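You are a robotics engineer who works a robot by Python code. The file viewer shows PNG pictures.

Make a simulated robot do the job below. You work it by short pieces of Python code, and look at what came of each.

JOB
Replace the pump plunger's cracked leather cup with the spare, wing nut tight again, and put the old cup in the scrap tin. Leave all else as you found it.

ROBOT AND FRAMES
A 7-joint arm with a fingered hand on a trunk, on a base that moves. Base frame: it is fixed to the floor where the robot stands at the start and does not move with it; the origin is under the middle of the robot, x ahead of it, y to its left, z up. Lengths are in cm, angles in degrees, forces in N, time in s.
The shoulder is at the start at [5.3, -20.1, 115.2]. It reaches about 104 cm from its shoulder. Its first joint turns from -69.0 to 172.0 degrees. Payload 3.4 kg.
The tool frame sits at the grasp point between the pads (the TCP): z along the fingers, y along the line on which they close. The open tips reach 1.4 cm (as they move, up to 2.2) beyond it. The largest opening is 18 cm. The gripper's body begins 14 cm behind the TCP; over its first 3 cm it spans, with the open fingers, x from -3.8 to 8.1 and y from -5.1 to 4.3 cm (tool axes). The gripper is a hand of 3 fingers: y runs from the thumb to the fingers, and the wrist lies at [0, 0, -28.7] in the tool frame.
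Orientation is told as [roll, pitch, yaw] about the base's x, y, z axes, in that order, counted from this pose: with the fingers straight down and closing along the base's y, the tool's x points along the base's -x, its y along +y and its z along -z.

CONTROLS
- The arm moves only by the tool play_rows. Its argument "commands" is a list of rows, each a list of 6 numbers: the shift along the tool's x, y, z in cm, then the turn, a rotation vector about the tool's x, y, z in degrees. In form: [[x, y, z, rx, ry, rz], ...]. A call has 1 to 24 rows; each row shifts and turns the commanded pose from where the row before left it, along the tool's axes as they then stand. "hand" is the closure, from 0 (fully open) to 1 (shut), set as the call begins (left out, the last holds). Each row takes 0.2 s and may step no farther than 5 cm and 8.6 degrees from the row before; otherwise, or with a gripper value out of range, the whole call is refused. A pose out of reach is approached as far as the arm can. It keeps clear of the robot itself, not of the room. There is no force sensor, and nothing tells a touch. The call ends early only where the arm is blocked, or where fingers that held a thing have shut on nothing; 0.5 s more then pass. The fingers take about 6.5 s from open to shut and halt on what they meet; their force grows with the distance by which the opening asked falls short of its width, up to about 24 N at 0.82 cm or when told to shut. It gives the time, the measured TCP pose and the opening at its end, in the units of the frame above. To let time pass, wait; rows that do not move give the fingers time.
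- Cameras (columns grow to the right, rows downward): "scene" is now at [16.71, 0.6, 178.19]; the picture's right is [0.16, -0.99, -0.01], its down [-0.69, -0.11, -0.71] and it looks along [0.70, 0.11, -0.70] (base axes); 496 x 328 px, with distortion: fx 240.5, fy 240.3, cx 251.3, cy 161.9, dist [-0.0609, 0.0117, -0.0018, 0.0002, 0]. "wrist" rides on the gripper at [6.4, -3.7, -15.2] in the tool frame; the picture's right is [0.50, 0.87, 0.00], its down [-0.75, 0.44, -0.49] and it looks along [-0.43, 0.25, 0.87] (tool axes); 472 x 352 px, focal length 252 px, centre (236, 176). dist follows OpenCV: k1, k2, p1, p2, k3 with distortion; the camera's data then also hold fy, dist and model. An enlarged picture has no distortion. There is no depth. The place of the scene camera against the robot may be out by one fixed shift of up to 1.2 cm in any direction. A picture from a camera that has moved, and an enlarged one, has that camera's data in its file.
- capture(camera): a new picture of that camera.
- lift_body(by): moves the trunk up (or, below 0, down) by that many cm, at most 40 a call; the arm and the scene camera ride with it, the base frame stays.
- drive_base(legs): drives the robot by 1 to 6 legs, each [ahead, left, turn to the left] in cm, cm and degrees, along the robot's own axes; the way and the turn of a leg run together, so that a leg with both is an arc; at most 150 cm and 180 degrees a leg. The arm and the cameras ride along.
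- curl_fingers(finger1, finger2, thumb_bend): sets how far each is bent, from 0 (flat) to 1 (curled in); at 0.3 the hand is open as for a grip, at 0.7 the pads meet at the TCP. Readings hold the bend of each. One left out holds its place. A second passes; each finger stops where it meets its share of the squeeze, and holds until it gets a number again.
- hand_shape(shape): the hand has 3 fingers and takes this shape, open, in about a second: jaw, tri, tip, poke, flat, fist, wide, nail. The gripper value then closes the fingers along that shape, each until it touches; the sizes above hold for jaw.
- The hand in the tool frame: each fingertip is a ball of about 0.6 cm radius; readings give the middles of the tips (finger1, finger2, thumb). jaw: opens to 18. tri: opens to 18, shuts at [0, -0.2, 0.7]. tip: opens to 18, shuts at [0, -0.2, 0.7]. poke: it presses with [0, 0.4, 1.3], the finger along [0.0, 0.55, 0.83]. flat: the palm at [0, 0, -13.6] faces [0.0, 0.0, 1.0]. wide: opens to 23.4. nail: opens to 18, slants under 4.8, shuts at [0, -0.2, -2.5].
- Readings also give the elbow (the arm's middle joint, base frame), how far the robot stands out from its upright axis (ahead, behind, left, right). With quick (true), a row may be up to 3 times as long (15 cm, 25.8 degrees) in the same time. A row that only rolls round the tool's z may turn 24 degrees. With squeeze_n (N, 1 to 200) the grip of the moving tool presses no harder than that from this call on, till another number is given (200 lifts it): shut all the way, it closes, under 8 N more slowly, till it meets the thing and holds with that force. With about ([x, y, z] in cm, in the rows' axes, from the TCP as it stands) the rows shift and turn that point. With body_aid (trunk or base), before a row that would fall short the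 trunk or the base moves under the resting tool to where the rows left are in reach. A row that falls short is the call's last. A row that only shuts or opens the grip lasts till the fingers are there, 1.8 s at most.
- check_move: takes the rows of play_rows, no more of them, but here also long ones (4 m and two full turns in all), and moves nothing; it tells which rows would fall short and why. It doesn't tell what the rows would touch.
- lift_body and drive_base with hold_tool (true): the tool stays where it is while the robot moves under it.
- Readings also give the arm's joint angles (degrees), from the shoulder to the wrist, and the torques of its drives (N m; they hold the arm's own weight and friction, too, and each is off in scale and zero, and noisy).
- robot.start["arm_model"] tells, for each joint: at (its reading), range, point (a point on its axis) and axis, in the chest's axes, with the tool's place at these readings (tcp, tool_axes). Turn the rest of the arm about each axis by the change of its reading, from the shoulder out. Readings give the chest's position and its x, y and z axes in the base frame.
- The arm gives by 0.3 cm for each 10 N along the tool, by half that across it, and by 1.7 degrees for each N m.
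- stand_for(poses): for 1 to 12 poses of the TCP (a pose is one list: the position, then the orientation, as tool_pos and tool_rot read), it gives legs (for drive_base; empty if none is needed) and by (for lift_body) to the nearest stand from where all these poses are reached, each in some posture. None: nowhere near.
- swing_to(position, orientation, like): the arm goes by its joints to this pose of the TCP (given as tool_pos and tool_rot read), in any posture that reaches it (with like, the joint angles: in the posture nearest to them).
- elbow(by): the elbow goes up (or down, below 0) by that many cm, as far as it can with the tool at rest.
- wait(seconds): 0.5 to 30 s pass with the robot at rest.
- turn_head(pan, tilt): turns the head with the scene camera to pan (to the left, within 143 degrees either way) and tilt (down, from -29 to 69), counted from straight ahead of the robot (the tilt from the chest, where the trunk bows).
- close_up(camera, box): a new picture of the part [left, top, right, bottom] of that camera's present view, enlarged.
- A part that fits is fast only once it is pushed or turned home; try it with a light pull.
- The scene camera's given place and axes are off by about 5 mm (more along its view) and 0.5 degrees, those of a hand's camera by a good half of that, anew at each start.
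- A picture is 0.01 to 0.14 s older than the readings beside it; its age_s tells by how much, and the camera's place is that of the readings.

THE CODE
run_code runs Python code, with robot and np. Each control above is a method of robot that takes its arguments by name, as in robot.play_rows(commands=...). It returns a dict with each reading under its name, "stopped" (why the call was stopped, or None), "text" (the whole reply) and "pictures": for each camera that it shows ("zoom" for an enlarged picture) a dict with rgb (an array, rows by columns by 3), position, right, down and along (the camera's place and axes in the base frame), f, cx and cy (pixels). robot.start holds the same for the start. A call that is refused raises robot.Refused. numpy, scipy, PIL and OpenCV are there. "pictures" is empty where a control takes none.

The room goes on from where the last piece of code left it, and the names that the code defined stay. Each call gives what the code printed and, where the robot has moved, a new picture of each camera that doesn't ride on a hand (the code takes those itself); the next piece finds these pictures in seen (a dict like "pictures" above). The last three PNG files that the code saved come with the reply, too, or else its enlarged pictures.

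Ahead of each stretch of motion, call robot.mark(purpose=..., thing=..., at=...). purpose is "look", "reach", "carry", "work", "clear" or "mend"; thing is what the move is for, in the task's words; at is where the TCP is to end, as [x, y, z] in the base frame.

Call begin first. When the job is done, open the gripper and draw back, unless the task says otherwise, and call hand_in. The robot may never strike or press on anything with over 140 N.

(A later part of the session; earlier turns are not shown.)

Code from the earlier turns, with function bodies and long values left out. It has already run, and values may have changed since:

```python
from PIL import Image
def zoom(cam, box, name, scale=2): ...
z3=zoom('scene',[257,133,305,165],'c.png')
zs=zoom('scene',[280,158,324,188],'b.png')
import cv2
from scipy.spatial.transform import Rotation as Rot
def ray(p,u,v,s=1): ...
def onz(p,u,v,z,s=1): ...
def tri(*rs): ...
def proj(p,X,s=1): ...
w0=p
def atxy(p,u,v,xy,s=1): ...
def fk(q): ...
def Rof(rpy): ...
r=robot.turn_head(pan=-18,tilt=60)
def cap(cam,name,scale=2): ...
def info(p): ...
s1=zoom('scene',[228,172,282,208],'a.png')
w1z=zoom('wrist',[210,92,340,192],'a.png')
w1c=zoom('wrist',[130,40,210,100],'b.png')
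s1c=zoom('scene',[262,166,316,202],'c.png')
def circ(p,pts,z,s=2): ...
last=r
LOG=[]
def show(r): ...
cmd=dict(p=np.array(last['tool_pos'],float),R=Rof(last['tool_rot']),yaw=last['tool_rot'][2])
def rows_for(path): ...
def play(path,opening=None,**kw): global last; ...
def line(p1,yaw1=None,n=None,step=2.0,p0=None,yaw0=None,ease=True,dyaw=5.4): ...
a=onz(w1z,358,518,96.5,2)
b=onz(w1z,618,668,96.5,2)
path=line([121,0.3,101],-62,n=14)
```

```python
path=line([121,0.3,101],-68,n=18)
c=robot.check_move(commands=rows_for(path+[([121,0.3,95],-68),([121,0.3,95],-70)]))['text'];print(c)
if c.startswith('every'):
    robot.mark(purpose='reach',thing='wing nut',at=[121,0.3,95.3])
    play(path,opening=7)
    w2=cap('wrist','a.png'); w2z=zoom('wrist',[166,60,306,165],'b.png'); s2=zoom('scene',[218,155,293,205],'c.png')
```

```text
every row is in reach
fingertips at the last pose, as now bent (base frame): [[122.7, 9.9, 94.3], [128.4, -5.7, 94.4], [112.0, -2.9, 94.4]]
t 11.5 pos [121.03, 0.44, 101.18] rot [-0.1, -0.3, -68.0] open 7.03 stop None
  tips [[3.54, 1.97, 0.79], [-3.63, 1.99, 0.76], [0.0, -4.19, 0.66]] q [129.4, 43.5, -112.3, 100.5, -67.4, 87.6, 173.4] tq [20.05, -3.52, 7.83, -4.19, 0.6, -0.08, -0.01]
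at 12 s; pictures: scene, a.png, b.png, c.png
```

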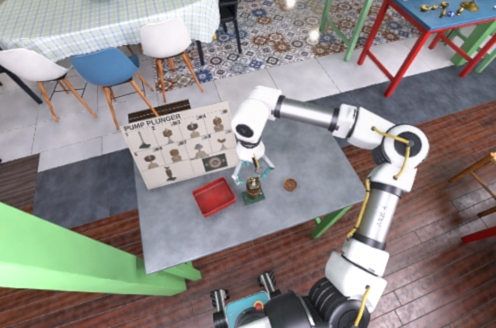

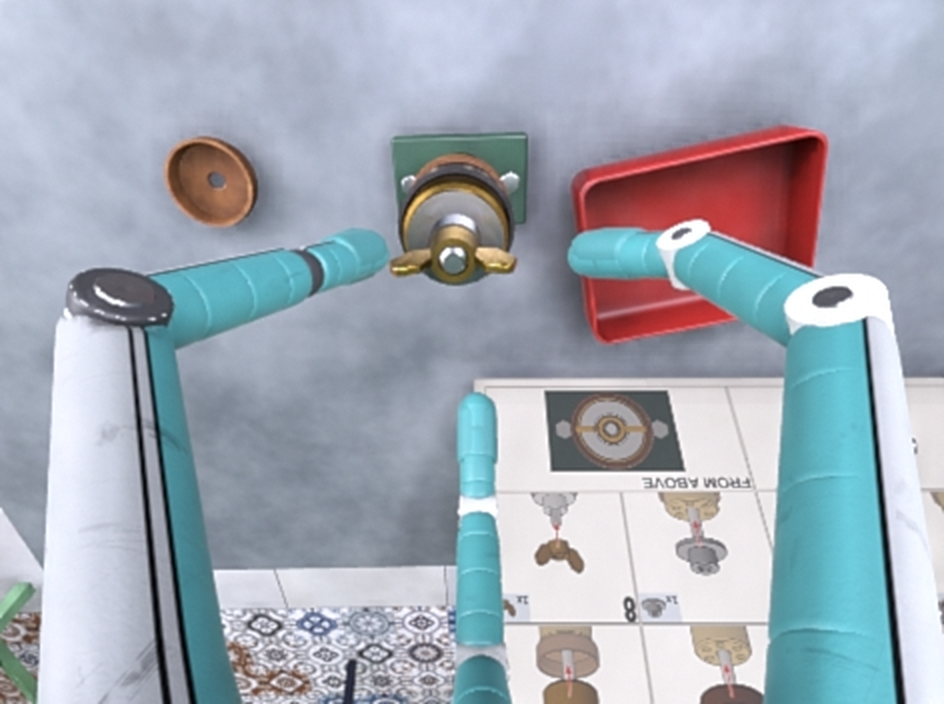

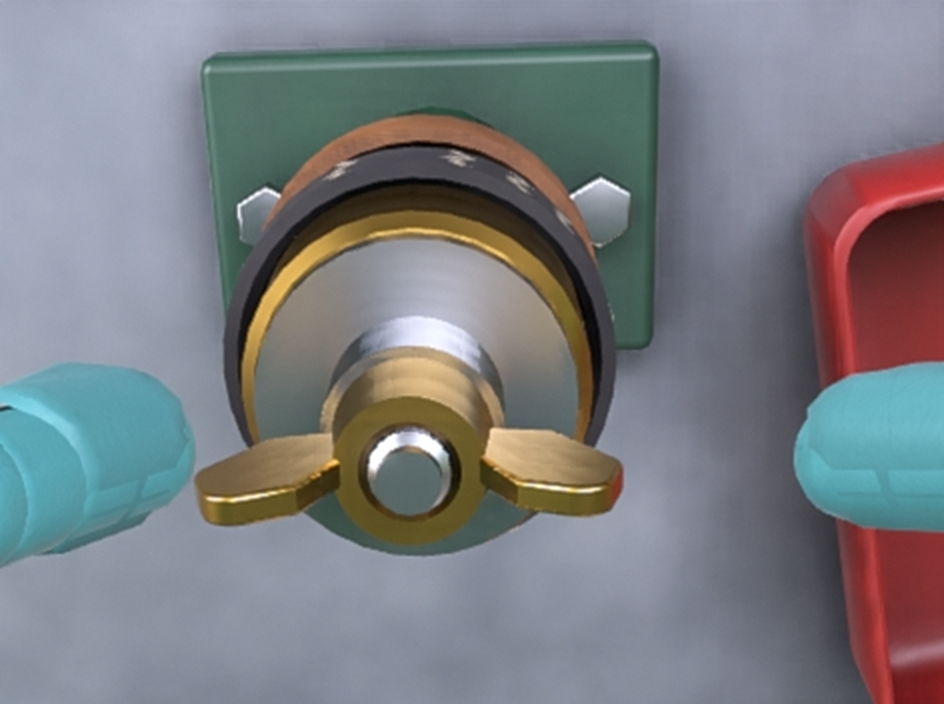

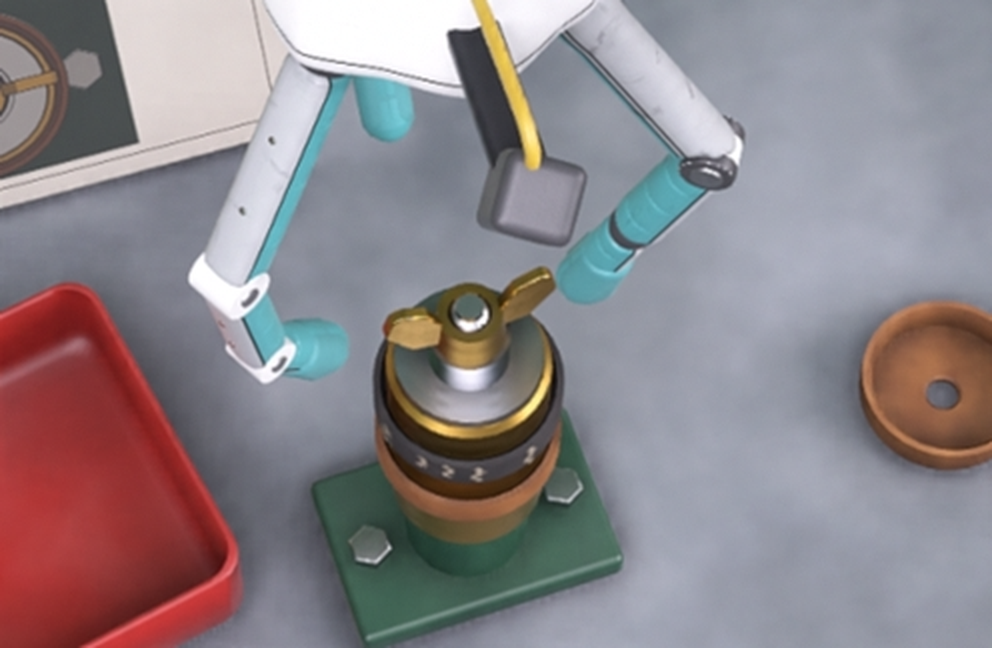

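```python
info(w2z); info(s2)
print('rod',tri(ray(w2z,410,479,2),ray(w1z,494,578,2)),tri(ray(w2z,410,479,2),ray(s2,469,305,2)),tri(ray(w2z,410,479,2),ray(z3,504,86,2)))
print('spare',tri(ray(w2,216,180,2),ray(w1c,483,340,2)))
print('bolt',tri(ray(w2z,267,219,2),ray(w1z,271,187,2)))
print('plate',tri(ray(w2z,209,66,2),ray(w1z,296,48,2)),tri(ray(w2z,654,54,2),ray(w1z,608,237,2)))
for z in (95,95.5,96,96.5):
    print(z,'hub',circ(w1z,[(430,570),(550,565),(490,516),(488,620)],z),circ(w2z,[(333,470),(487,470),(410,396),(410,545)],z))
def tipsW(r):
    return np.array(r['tool_pos'])+np.array(r['fingertips'])@Rof(r['tool_rot']).T
print(proj(w2,tipsW(last),2),proj(w2z,tipsW(last),2))
def overlay(p,name,circles=(),pts=(),s=2,balls=()):
    im=np.array(Image.fromarray(p['rgb']).resize((p['rgb'].shape[1]*s,p['rgb'].shape[0]*s),Image.LANCZOS))
    for c,rad in circles:
        a=np.linspace(0,2*np.pi,73);X=np.array(c)+np.c_[rad*np.cos(a),rad*np.sin(a),0*a]
        for u,v in proj(p,X,s): cv2.circle(im,(int(round(u)),int(round(v))),1,(255,0,255),-1)
    for X in pts:
        u,v=proj(p,X,s)[0]; cv2.drawMarker(im,(int(round(u)),int(round(v))),(255,0,0),cv2.MARKER_CROSS,10,1)
    for X in balls:
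        u,v=proj(p,X,s)[0]; d=(X-p['position'])@p['along']; cv2.circle(im,(int(round(u)),int(round(v))),int(0.62*p['f']*s/d),(255,0,0),1)
    Image.fromarray(im).save(name)
w2y=zoom('wrist',[156,100,316,220],'a.png')
overlay(w2y,'a.png',balls=tipsW(last)); overlay(s2,'b.png',balls=tipsW(last))
```

```text
{'position': array([115.3 ,   5.06, 116.41]), 'right': array([ 0.615,  0.788, -0.004]), 'down': array([ 0.686, -0.532,  0.496]), 'along': array([ 0.389, -0.308, -0.868]), 'f': 845.3, 'cx': 236.0, 'cy': 388.9, 'age_s': 0.036}
{'position': array([ 98.96,  31.47, 175.88]), 'right': array([-0.813, -0.582, -0.003]), 'down': array([-0.504,  0.707, -0.496]), 'along': array([ 0.291, -0.402, -0.868]), 'f': 1552.7, 'cx': 220.7, 'cy': 44.5, 'age_s': 0.029}
rod (array([120.247,   0.133,  96.882]), [0.06, 0.06]) (array([120.467,   0.15 ,  97.035]), [0.21, 0.21]) (array([120.295,   0.361,  96.402]), [0.39, 0.39])
spare (array([109.758, -13.208,  80.452]), [0.04, 0.04])
bolt (array([118.221,  -2.632,  81.498]), [0.03, 0.03])
plate (array([115.397,  -1.788,  80.61 ]), [0.04, 0.04]) (array([120.634,   5.229,  80.416]), [0.03, 0.03])
95 hub (array([121.085,   0.343]), np.float64(2.013), 0.004) (array([120.702,  -0.325]), np.float64(2.046), 0.005)
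95.5 hub (array([120.803,   0.28 ]), np.float64(1.975), 0.004) (array([120.576,  -0.199]), np.float64(1.998), 0.005)
96 hub (array([120.521,   0.217]), np.float64(1.937), 0.004) (array([120.449,  -0.074]), np.float64(1.95), 0.005)
96.5 hub (array([120.239,   0.153]), np.float64(1.898), 0.004) (array([120.323,   0.052]), np.float64(1.902), 0.004)
[[577.069 249.969]
 [468.782 405.636]
 [359.531 250.652]] [[822.985 434.647]
 [460.04  956.398]
 [ 93.862 436.937]]
at 12 s; pictures: a.png, b.png
```

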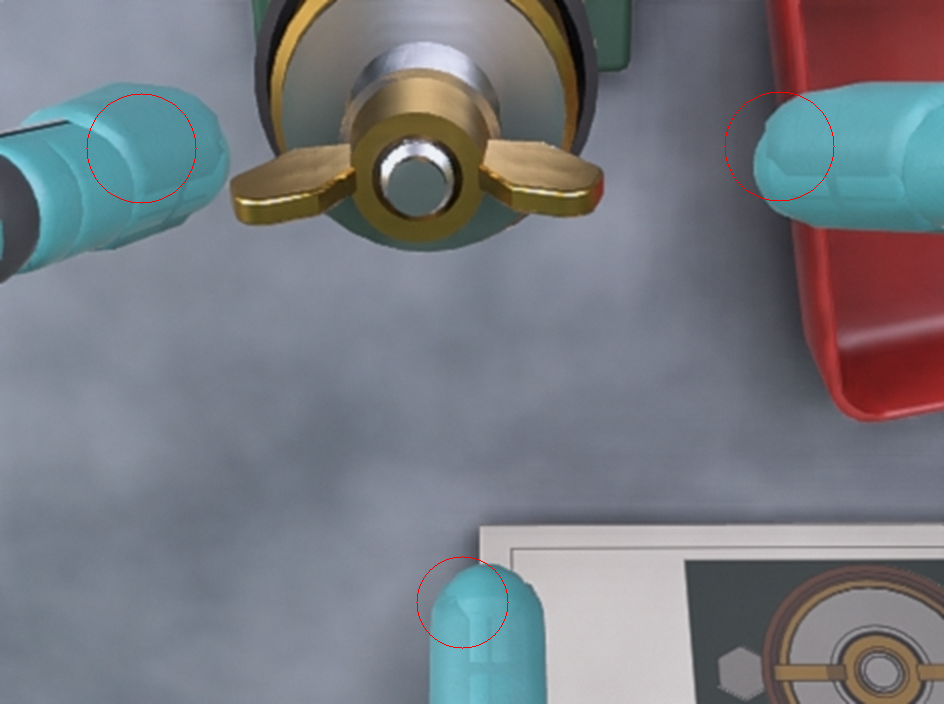

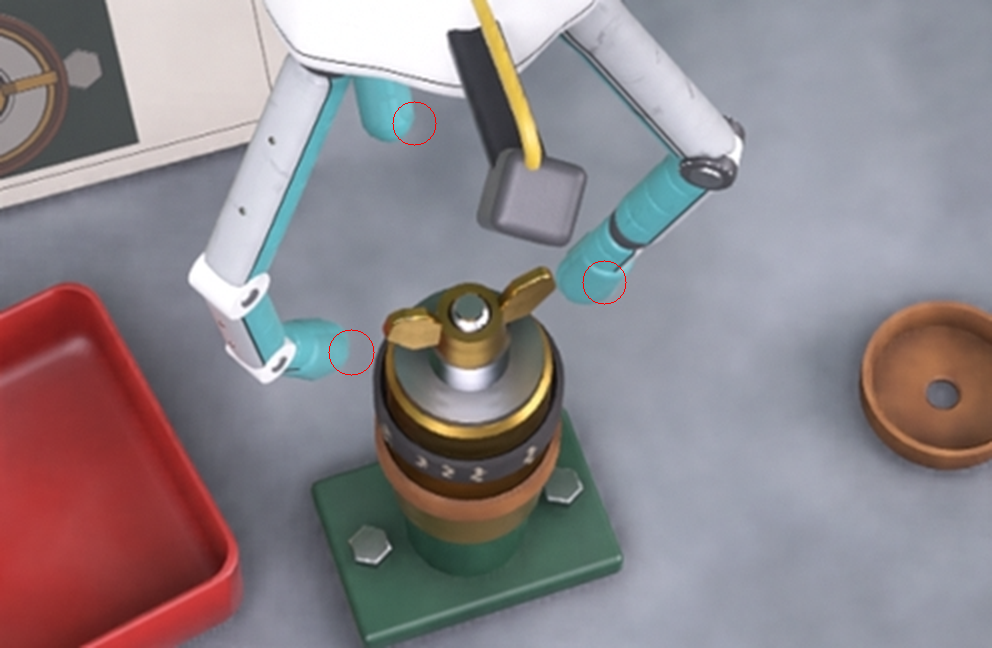

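```python
from scipy.optimize import least_squares
def corr(p,c):
    M=np.c_[p['right'],p['down'],p['along']]; U,_,Vt=np.linalg.svd(M); M=U@Vt
    M2=M@Rot.from_rotvec(np.radians(c[3:6])).as_matrix()
    q=dict(p); q.update(position=np.array(p['position'])+M@c[:3],right=M2[:,0],down=M2[:,1],along=M2[:,2]); return q
w0f=dict(w0,f=887.6,cx=221.9,cy=-207.7)
known=[(w2y,tipsW(last)[0],(808,162)),(w2y,tipsW(last)[1],(487,609)),(w2y,tipsW(last)[2],(176,160)),(w0f,tipsW(robot.start)[1],(459,136))]
obs=[('rod',w2z,(410,479),2),('rod',w1z,(494,578),1),('spare',w2,(216,180),2),('spare',w1c,(483,340),1),('bolt',w2z,(267,219),2),('bolt',w1z,(271,187),1),('p1',w2z,(209,66),2),('p1',w1z,(296,48),1),('p2',w2z,(654,54),2),('p2',w1z,(608,237),1)]
def BA(verbose=True):
    names=sorted({o[0] for o in obs}); views=sorted({o[3] for o in obs})
    X0=[tri(*[ray(o[1],*o[2],2) for o in obs if o[0]==n])[0] for n in names]
    def res(x):
        c=x[:6];X=x[6:6+3*len(names)].reshape(-1,3);V=x[6+3*len(names):].reshape(-1,6)
        out=[c[:3]/0.25,c[3:]/0.25,(V/np.array([.03,.03,.03,.06,.06,.06])).ravel()]
        for p,P,uv in known:
            d=np.linalg.norm(P-p['position']); out.append((proj(corr(p,c),P,2)[0]-uv)/(2*p['f'])*d/0.08)
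        for n,p,uv,v in obs:
            out.append((proj(corr(p,c+V[views.index(v)]),X[names.index(n)],2)[0]-uv)/2.0)
        return np.concatenate(out)
    s=least_squares(res,np.r_[np.zeros(6),np.ravel(X0),np.zeros(6*len(views))])
    sd=np.sqrt(np.diag(np.linalg.inv(s.jac.T@s.jac)))
    if verbose:
        print('cal',s.x[:6],sd[:6],'cost',s.cost)
        for i,n in enumerate(names): print(n,s.x[6+3*i:9+3*i],sd[6+3*i:9+3*i])
    return s.x[:6],{n:s.x[6+3*i:9+3*i] for i,n in enumerate(names)}
CW,PT=BA()
rod=PT['rod']
def fitc(items,xy):
    # circle about the vertical axis xy: height and diameter
    def res(x): return [np.linalg.norm(onz(corr(p,CW),u,v,x[0],2)[:2]-xy)-x[1]/2 for p,pts in items for u,v in pts]
    s=least_squares(res,[94,3]); return s.x,np.abs(s.fun).max()
print('hubtop',fitc([(w2z,[(333,470),(487,470),(410,396),(410,545)]),(w1z,[(430,570),(550,565),(490,516),(488,620)])],rod[:2]))
print('hubbot',fitc([(w2z,[(321,425),(412,346),(504,420)]),(w1z,[(484,466),(553,520),(425,497)])],rod[:2]))
print('collarbot',fitc([(w2z,[(412,315),(503,392),(325,392)]),(w1z,[(472,430),(537,482)])],rod[:2]))
print('washer',fitc([(w2z,[(256,390),(412,236),(578,390),(415,555)]),(w1z,[(337,490),(465,372),(596,490)])],rod[:2]))
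print('spacer edge',fitc([(w2z,[(241,380),(415,211),(594,375)]),(w1z,[(323,480),(460,347),(603,470)])],rod[:2]))
print('cup rim outer',fitc([(w2z,[(224,360),(415,168),(616,355)]),(w1z,[(294,450),(450,300),(612,440)])],rod[:2]))
for z in (97.5,98,98.5):
    print(z,onz(corr(w2z,CW),203,515,z,2),onz(corr(w2z,CW),616,500,z,2),onz(corr(w1z,CW),358,518,z,2),onz(corr(w1z,CW),618,668,z,2))
```

```text
cal [-0.345 -0.113 -0.186 -0.065  0.173 -0.161] [0.075 0.081 0.128 0.214 0.188 0.209] cost 4.432397515933685
bolt [117.992  -2.811  81.607] [0.1   0.095 0.34 ]
p1 [115.166  -1.978  80.723] [0.102 0.098 0.338]
p2 [120.372   5.061  80.548] [0.115 0.118 0.406]
rod [120.003  -0.056  96.96 ] [0.078 0.058 0.167]
spare [109.571 -13.415  80.555] [0.127 0.154 0.481]
hubtop (array([96.666,  1.897]), np.float64(0.03727982199189761))
hubbot (array([95.426,  2.387]), np.float64(0.028496310945304915))
collarbot (array([93.983,  2.411]), np.float64(0.06200400883467738))
washer (array([93.873,  4.442]), np.float64(0.05002972896200841))
spacer edge (array([93.345,  4.9  ]), np.float64(0.03233600186408925))
cup rim outer (array([92.178,  5.689]), np.float64(0.0852729123603373))
97.5 [118.696  -2.14   97.5  ] [121.547   1.86   97.5  ] [118.443  -2.159  97.5  ] [121.555   1.775  97.5  ]
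98 [118.597  -1.955  98.   ] [121.373   1.94   98.   ] [118.183  -2.183  98.   ] [121.23    1.669  98.   ]
98.5 [118.499  -1.77   98.5  ] [121.199   2.02   98.5  ] [117.923  -2.207  98.5  ] [120.905   1.562  98.5  ]
at 12 s; pictures: none, as the robot has not moved
```

```python
def sync(g=1.0):
    p=np.array(last['tool_pos'],float); R=Rof(last['tool_rot'])
    cmd['p']=cmd['p']+g*(p-cmd['p']); cmd['R']=cmd['R']@Rot.from_rotvec(g*Rot.from_matrix(cmd['R'].T@R).as_rotvec()).as_matrix()
sync()
play(line([120.0,-0.06,96.85],-65.8,n=7),opening=4.2)
w3=zoom('wrist',[176,125,296,215],'a.png'); r3=last
overlay(corr(w3,CW),'a.png',balls=tipsW(last),pts=[rod],circles=[([*rod[:2],96.67],0.95)])
s3=zoom('scene',[228,165,282,201],'b.png')
```

```text
t 13.4 pos [120.09, -0.0, 96.73] rot [0.0, 0.2, -65.7] open 4.22 stop None
  tips [[2.43, 1.39, 0.8], [-2.42, 1.29, 0.88], [0.04, -2.84, 0.6]] q [125.9, 45.8, -113.5, 103.4, -70.9, 84.2, 171.8] tq [18.62, -3.4, 9.19, -3.1, 0.5, -0.23, -0.03]
at 13 s; pictures: scene, a.png, b.png
```

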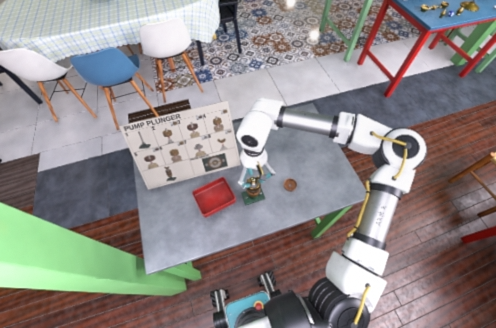

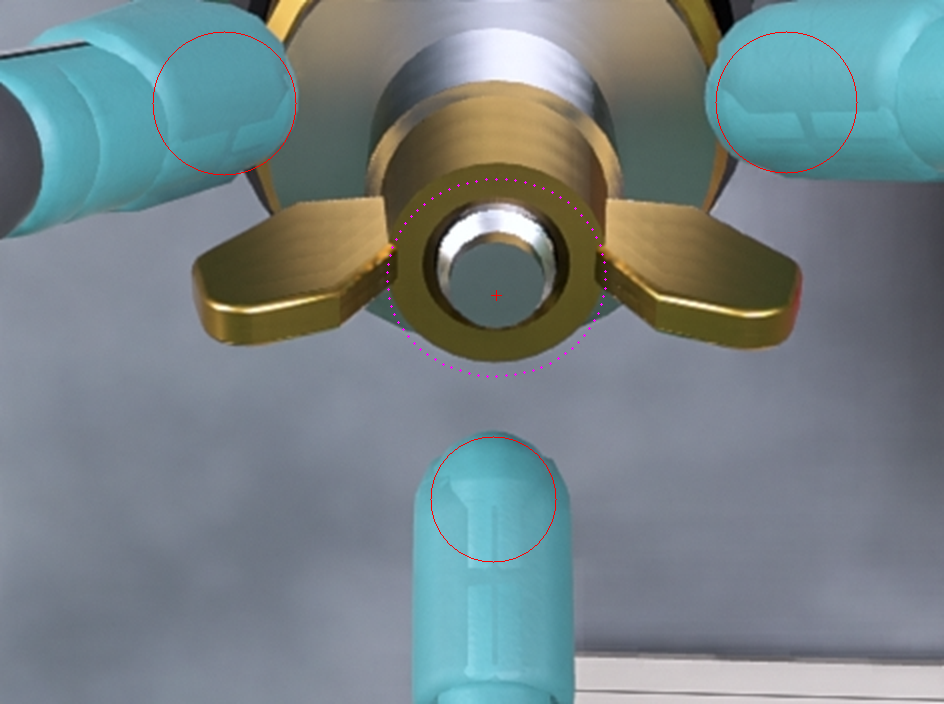

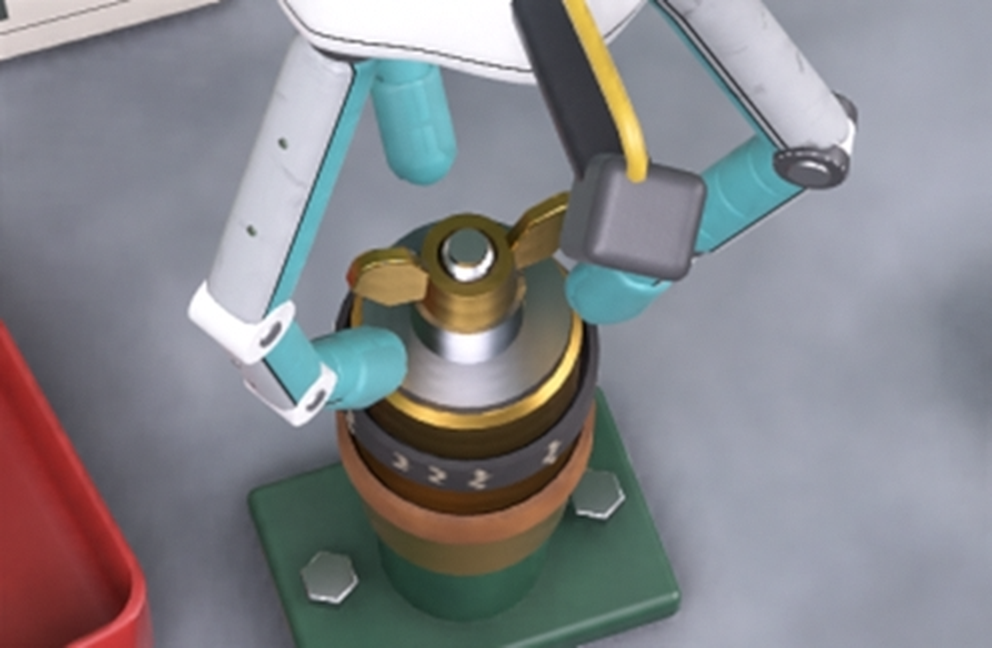

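```python
obs+= [('rod',w3,(497,281),3)]
w3f=cap('wrist','a.png')
CW,PT=BA(); rod=PT['rod']
print('hubtop',fitc([(w3,[(388,258),(607,262),(497,163),(497,362)]),(w2z,[(333,470),(487,470),(410,396),(410,545)]),(w1z,[(430,570),(550,565),(490,516),(488,620)])],rod[:2]))
print('hubbot',fitc([(w3,[(382,195),(497,94),(610,195),(420,125),(575,125)])],rod[:2]))
print('collartop',fitc([(w3,[(366,195),(497,80),(623,195)])],rod[:2]))
print('collarbot',fitc([(w3,[(371,140),(497,27),(619,140)])],rod[:2]))
```

```text
cal [-0.347 -0.053 -0.228  0.123  0.198 -0.152] [0.074 0.075 0.126 0.19  0.18  0.206] cost 6.306619630846849
bolt [117.937  -2.778  81.389] [0.09  0.09  0.319]
p1 [115.09   -1.938  80.51 ] [0.09  0.092 0.317]
p2 [120.341   5.153  80.277] [0.109 0.103 0.383]
rod [119.988  -0.029  96.861] [0.072 0.054 0.158]
spare [109.464 -13.444  80.357] [0.114 0.154 0.468]
hubtop (array([96.575,  1.912]), np.float64(0.07177582550693085))
hubbot (array([95.075,  2.147]), np.float64(0.023424740474915495))
collartop (array([95.043,  2.425]), np.float64(0.00221304469670347))
collarbot (array([93.649,  2.495]), np.float64(0.020052347753676036))
at 13 s; pictures: a.png
```

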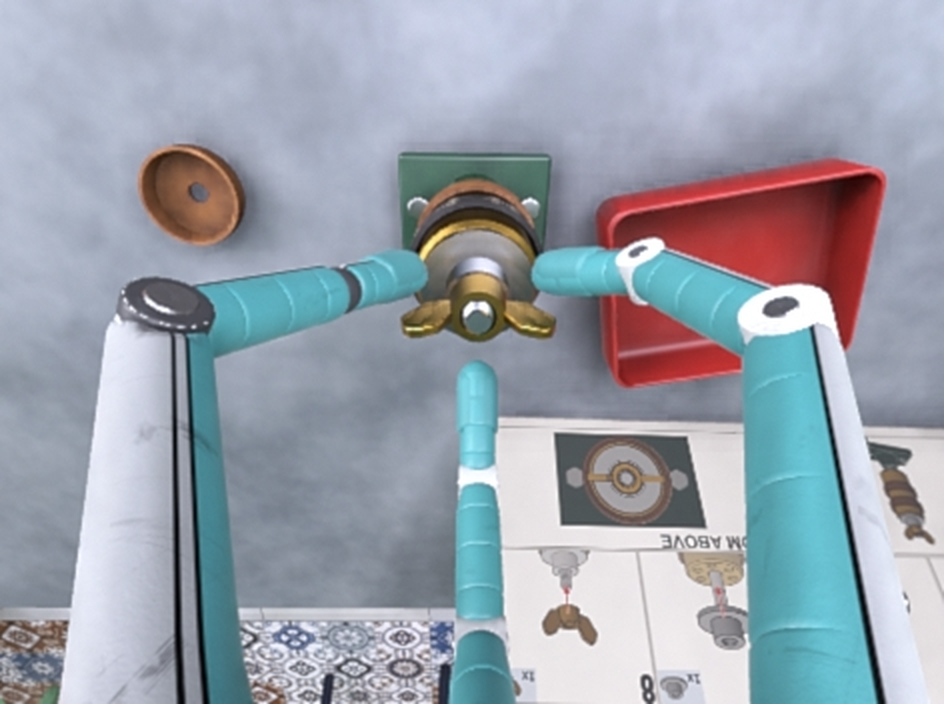

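```python
play([(cmd['p'].copy(),cmd['yaw'])],opening=0,squeeze_n=24)
w4=zoom('wrist',[176,120,296,210],'a.png'); r4=last
s4=zoom('scene',[228,165,282,201],'b.png')
```

```text
t 15.1 pos [119.94, -0.11, 96.57] rot [0.0, 0.1, -65.7] open 1.38 stop None
  tips [[1.09, 0.71, 0.73], [-1.23, 0.48, 0.7], [-0.06, -1.29, 0.66]] q [125.9, 45.9, -113.5, 103.5, -71.0, 84.2, 171.8] tq [20.71, -4.36, 10.29, -3.81, 0.59, -0.81, -0.05]
at 15 s; pictures: scene, a.png, b.png
```

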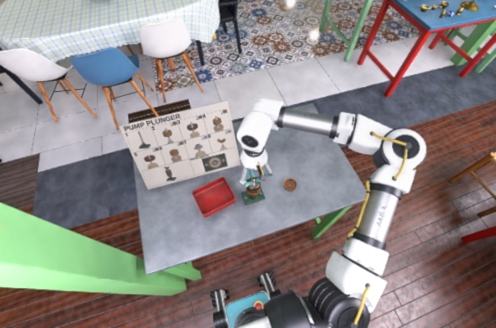

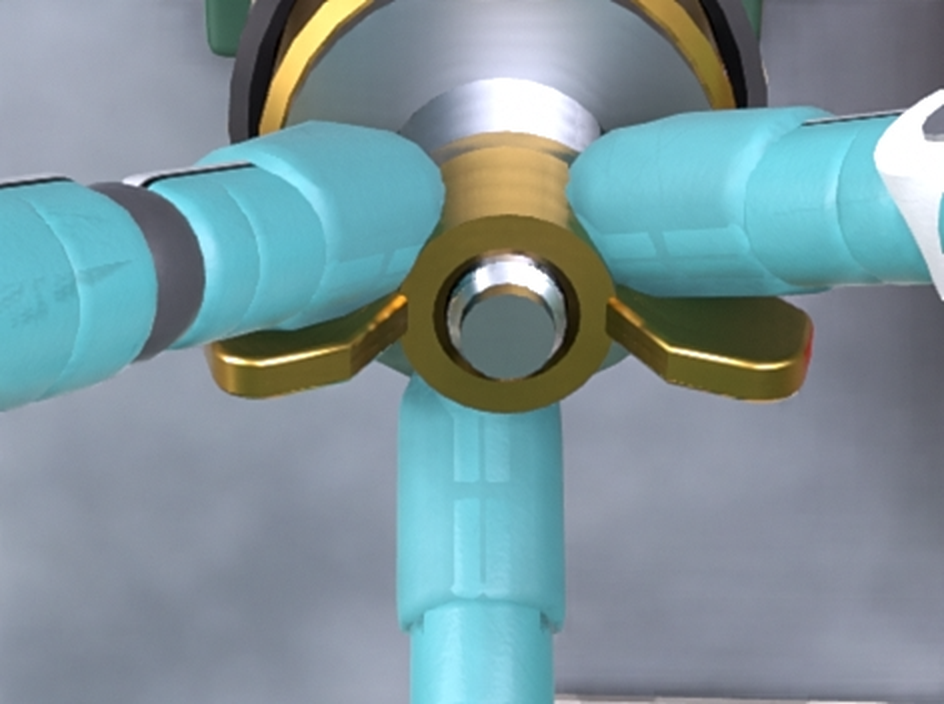

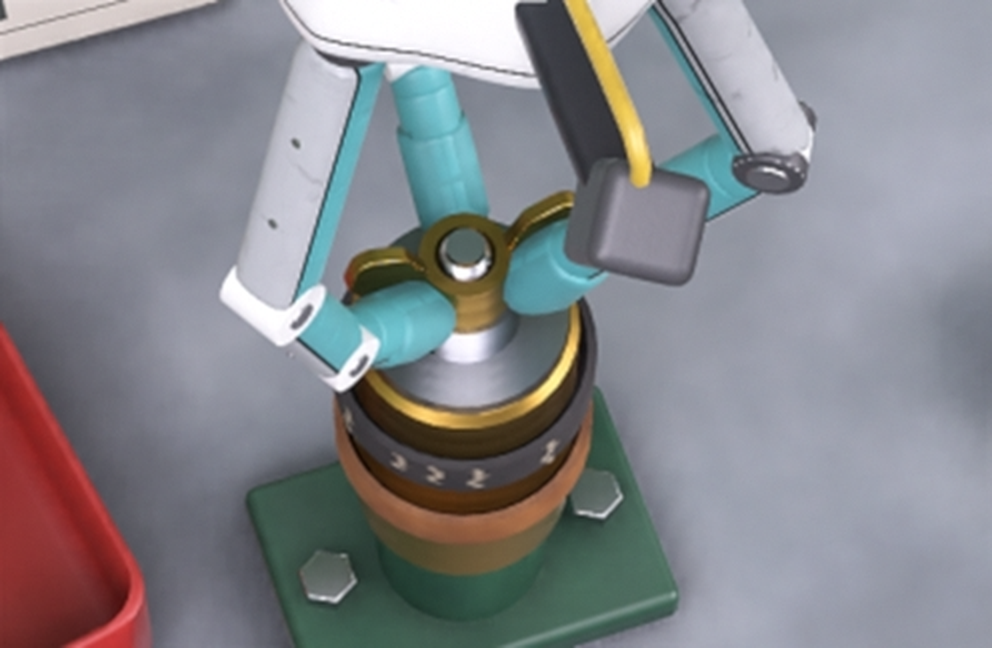

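```python
robot.mark(purpose='work',thing='wing nut',at=[120.0,-0.05,96.9])
play(line(cmd['p']+[0,0,0.05],cmd['yaw']+60,n=9,ease=False))
w5=zoom('wrist',[176,120,296,210],'a.png'); r5=last
s5=zoom('scene',[228,165,282,201],'b.png'); w5f=cap('wrist','c.png')
```

```text
t 17.5 pos [120.08, -0.1, 96.69] rot [0.4, 0.1, -5.5] open 1.41 stop None
  tips [[1.22, 0.56, 0.64], [-0.97, 0.64, 0.74], [0.04, -1.22, 0.54]] q [122.2, 46.8, -108.6, 103.2, -72.8, 86.7, 112.3] tq [19.64, -3.06, 10.55, -2.04, 1.43, 0.03, 0.01]
at 18 s; pictures: scene, a.png, b.png, c.png
```

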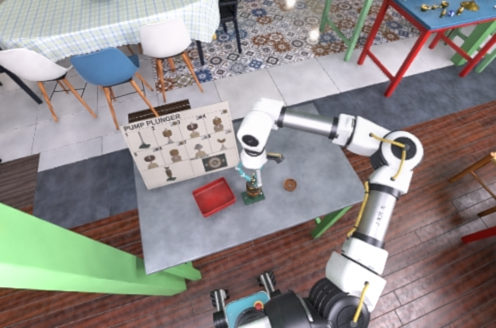

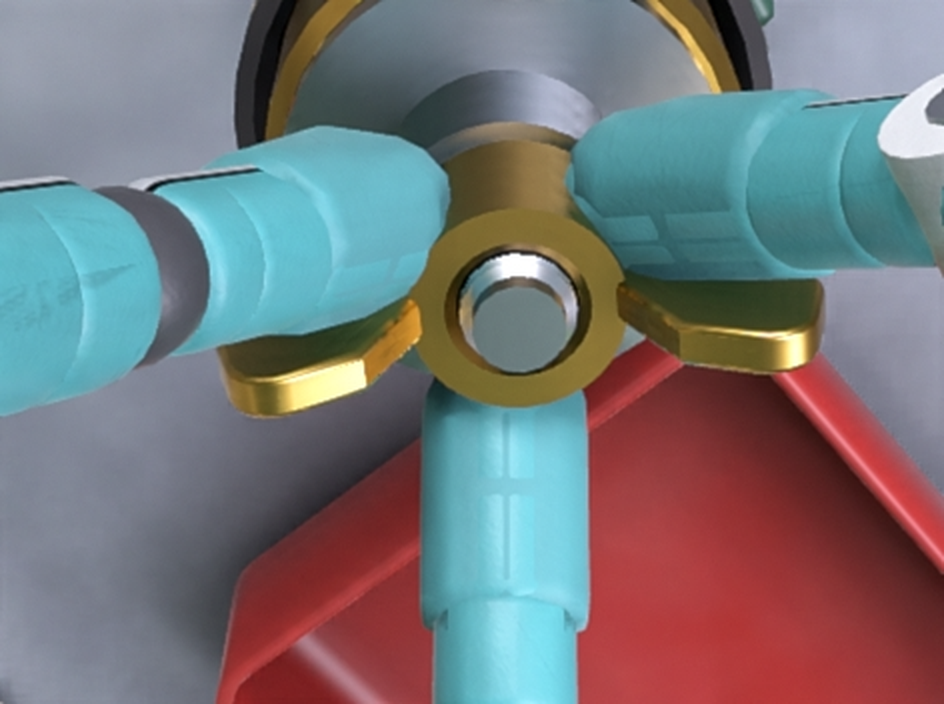

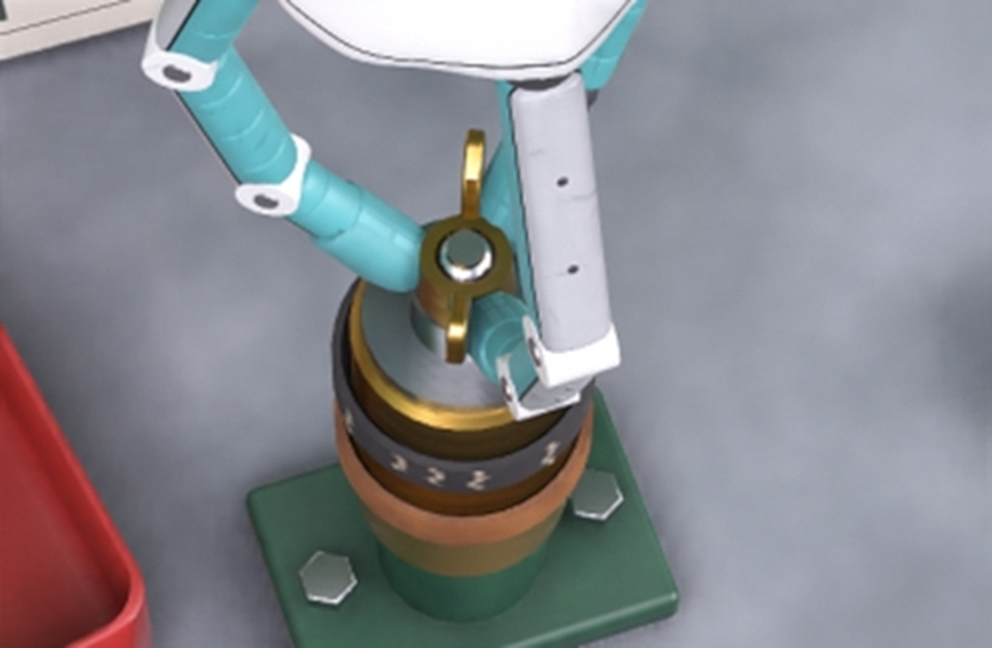

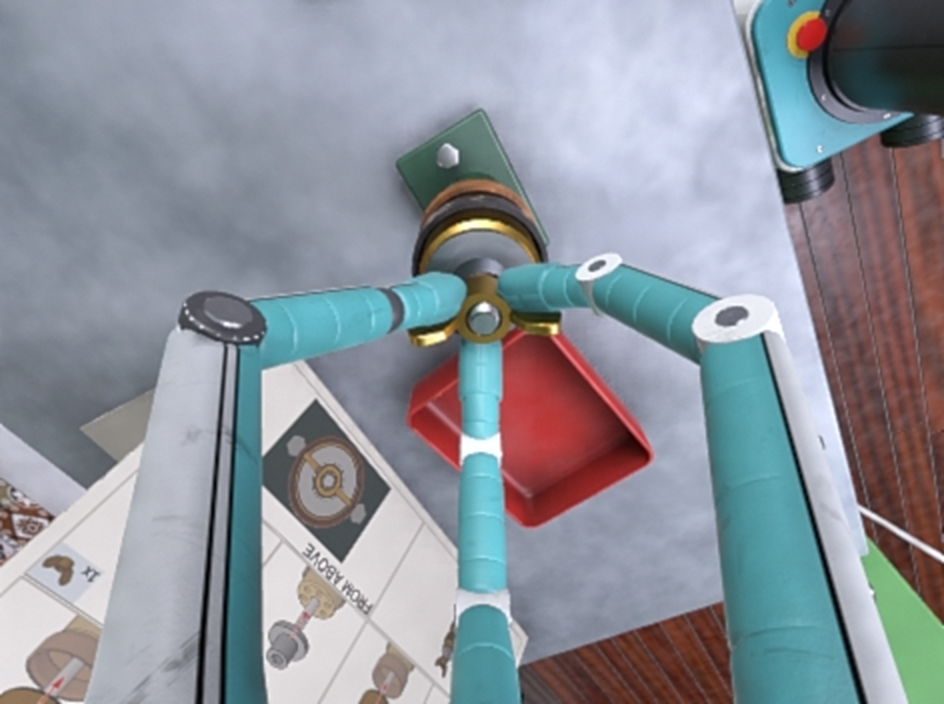

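```python
def roll(dy,dz,per=18,**kw):
    n=int(np.ceil(abs(dy)/per))
    try: return play(line(cmd['p']+[0,0,dz],cmd['yaw']+dy,n=n,ease=False),**kw)
    except robot.Refused as e:
        print('refused',e); n=int(np.ceil(abs(dy)/8.5))
        return play(line(cmd['p']+[0,0,dz],cmd['yaw']+dy,n=n,ease=False),**kw)
roll(120,0.1)
w6=zoom('wrist',[176,120,296,210],'a.png'); r6=last; w6f=cap('wrist','x.png')
roll(150,0.13)
w7f=cap('wrist','x.png'); r7=last
Image.fromarray(w6['rgb']).resize((944,704),Image.LANCZOS).save('a.png')
w7=zoom('wrist',[176,120,296,210],'b.png')
s7=zoom('scene',[228,165,282,201],'c.png')
```

```text
t 19.6 pos [119.97, 0.14, 96.74] rot [0.1, -0.2, 114.6] open 1.41 stop None
  tips [[1.2, 0.73, 0.7], [-1.08, 0.66, 0.73], [-0.07, -1.12, 0.71]] q [116.4, 47.5, -100.3, 103.3, -76.1, 91.6, -6.2] tq [21.91, -2.1, 9.34, -3.16, 0.01, 0.51, 0.0]
t 22.0 pos [119.96, 0.01, 96.84] rot [-0.2, 0.2, -95.4] open 1.4 stop None
  tips [[1.2, 0.73, 0.7], [-1.08, 0.66, 0.73], [-0.07, -1.12, 0.71]] q [109.7, 47.8, -91.4, 103.0, -79.5, 96.5, -155.2] tq [22.54, -2.85, 11.58, -3.13, 0.89, -0.69, -0.05]
at 22 s; pictures: scene, a.png, b.png, c.png
```

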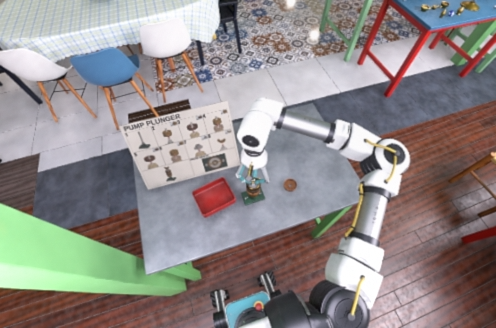

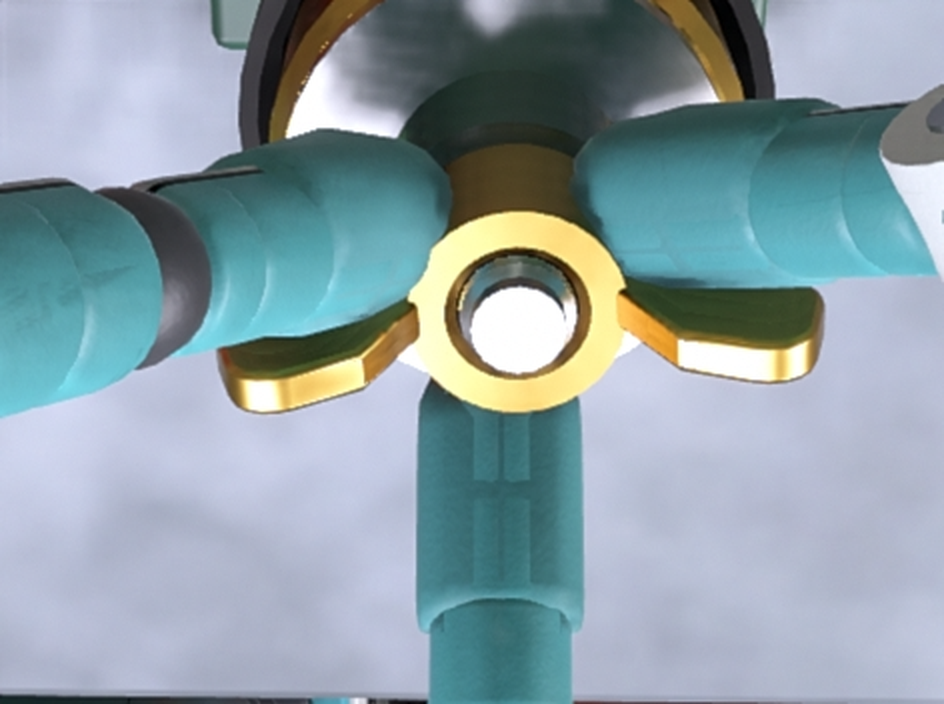

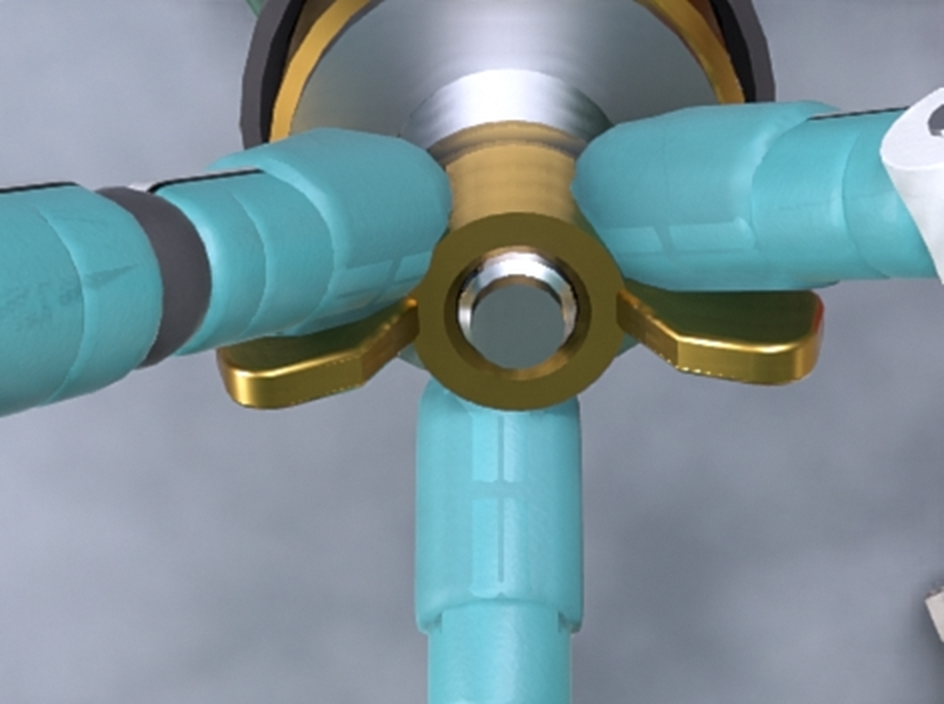

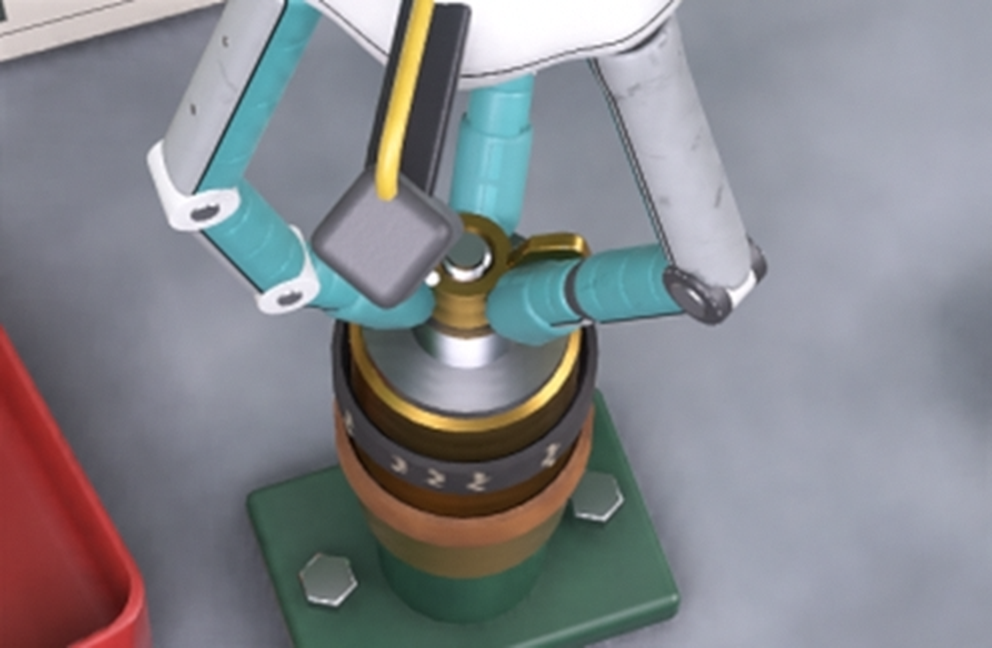

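```python
zoom('scene',[208,130,238,150],'a.png'); zoom('scene',[134,128,188,172],'b.png')
Image.fromarray(w7f['rgb']).resize((944,704),Image.LANCZOS).save('c.png')
def totool(r,X): return (np.array(X)-r['tool_pos'])@Rof(r['tool_rot'])
def onthumb(p,r,u,v):
    o,d=ray(corr(p,CW),u,v,2);o=totool(r,o);d=d@Rof(r['tool_rot']); return o-d*o[0]/d[0]
print([onthumb(w3f,r3,*uv) for uv in [(185,325),(345,289),(405,268)]])
print([onthumb(w2,r3|dict(tool_pos=[121.03, 0.44, 101.18],tool_rot=[-0.1,-0.3,-68]),*uv) for uv in [(145,315),(308,270),(368,251)]])
print([onthumb(w0,robot.start,*uv) for uv in [(95,305),(170,207),(203,163)]])
```

```text
[array([ 0.   , -6.633, -6.887]), array([ 0.   , -4.439, -2.384]), array([ 0.   , -3.054,  1.246])]
[array([ 0.   , -7.122, -7.174]), array([ 0.   , -5.414, -2.498]), array([ 0.   , -4.302,  0.844])]
[array([ 0.   , -7.992, -7.456]), array([ 0.   , -9.132, -2.73 ]), array([  0.   , -10.056,   1.037])]
at 22 s; pictures: a.png, b.png, c.png
```

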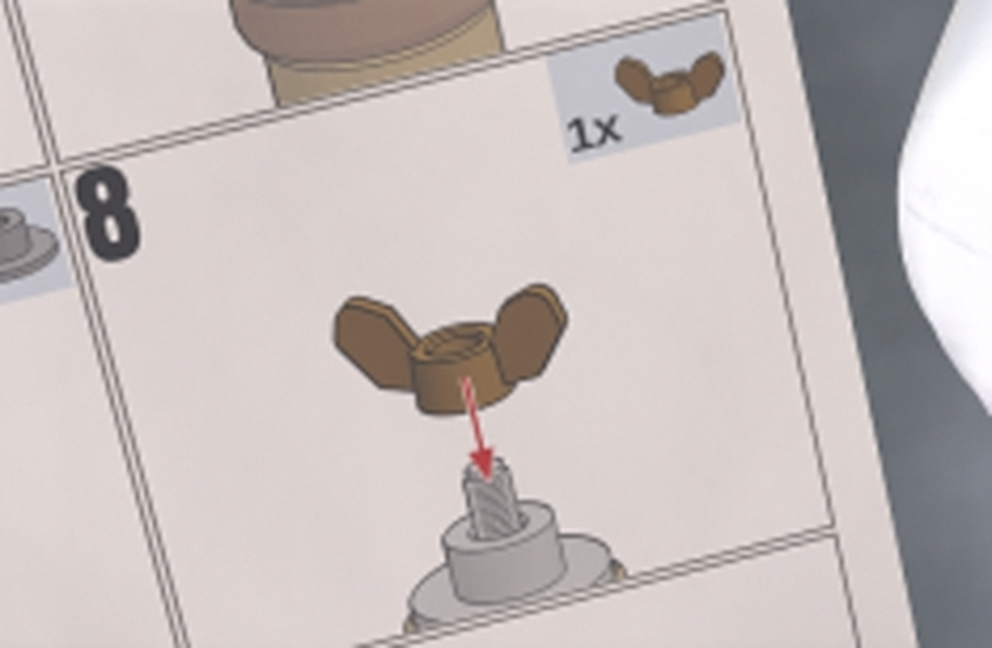

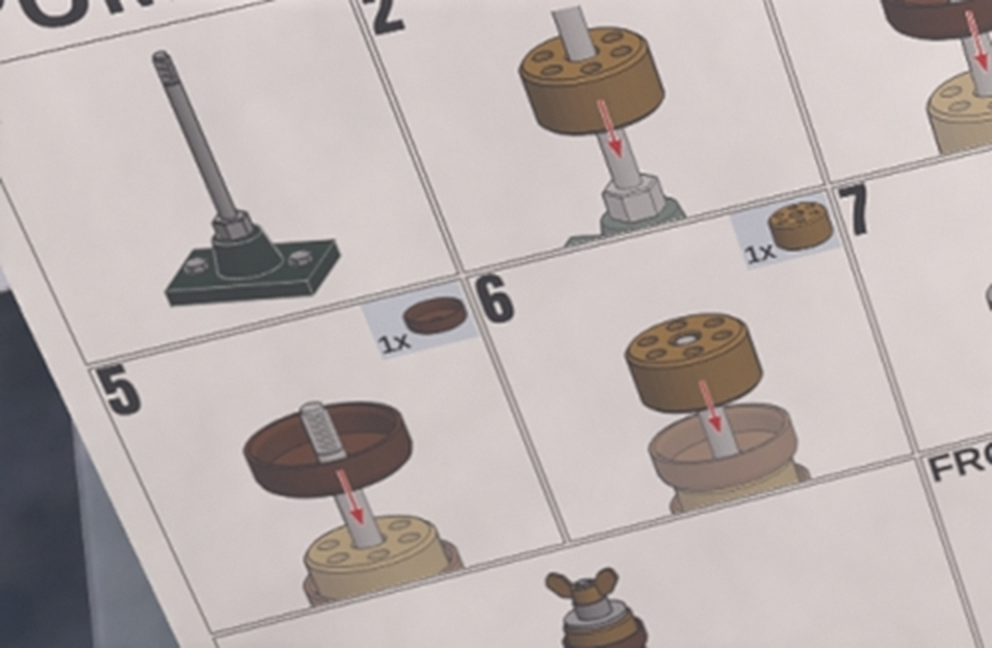

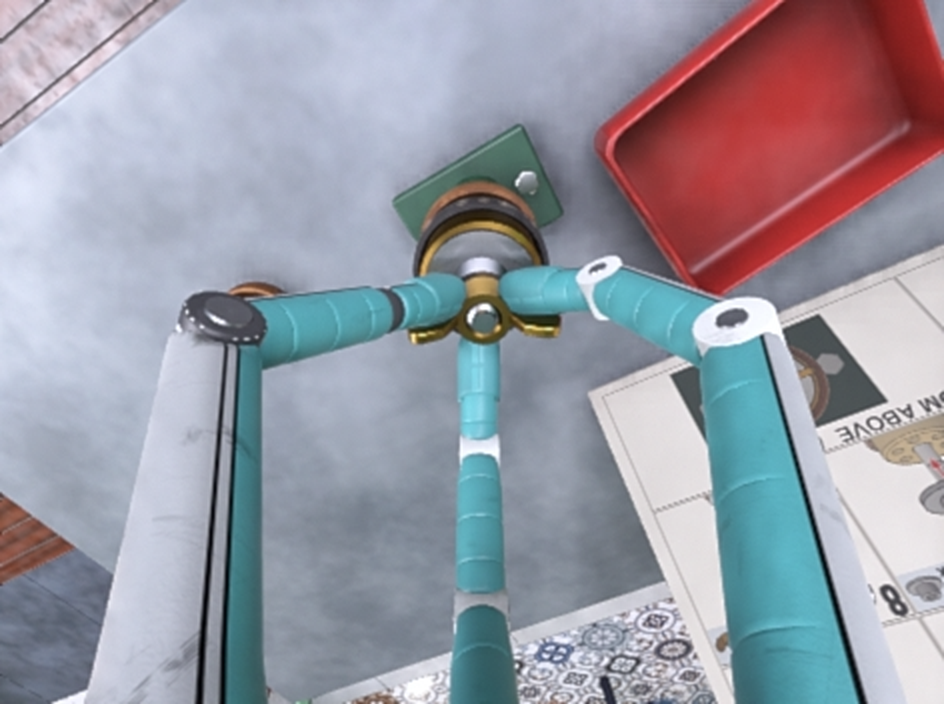

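```python
AX=np.array([120.0,-0.04])
def e2(a): return np.array([np.cos(np.radians(a)),np.sin(np.radians(a))])
def spinpt(ang,z,fang,rad=2.2,rt=3.92): return np.r_[AX+rad*e2(ang)-rt*e2(fang),z]
yaw=cmd['yaw']; fang=180+yaw-270
robot.mark(purpose='work',thing='wing nut',at=[120.0,-0.05,98.5])
ang=fang; zsp=97.55
path=[(cmd['p'].copy(),yaw)]*4+line(spinpt(ang,zsp,fang),n=7,ease=False)
play(path,opening=6.5)
w8=zoom('wrist',[150,110,290,215],'a.png'); r8=last
s8=zoom('scene',[228,165,282,201],'b.png')
```

```text
t 25.9 pos [121.71, -0.2, 97.4] rot [-0.3, 0.1, -95.7] open 6.45 stop None
  tips [[3.31, 1.94, 0.68], [-3.41, 1.88, 0.72], [0.02, -3.94, 0.69]] q [109.7, 45.4, -91.1, 99.5, -79.4, 96.9, -156.1] tq [20.73, -1.94, 9.8, -2.25, 0.58, -0.02, -0.03]
at 26 s; pictures: scene, a.png, b.png
```

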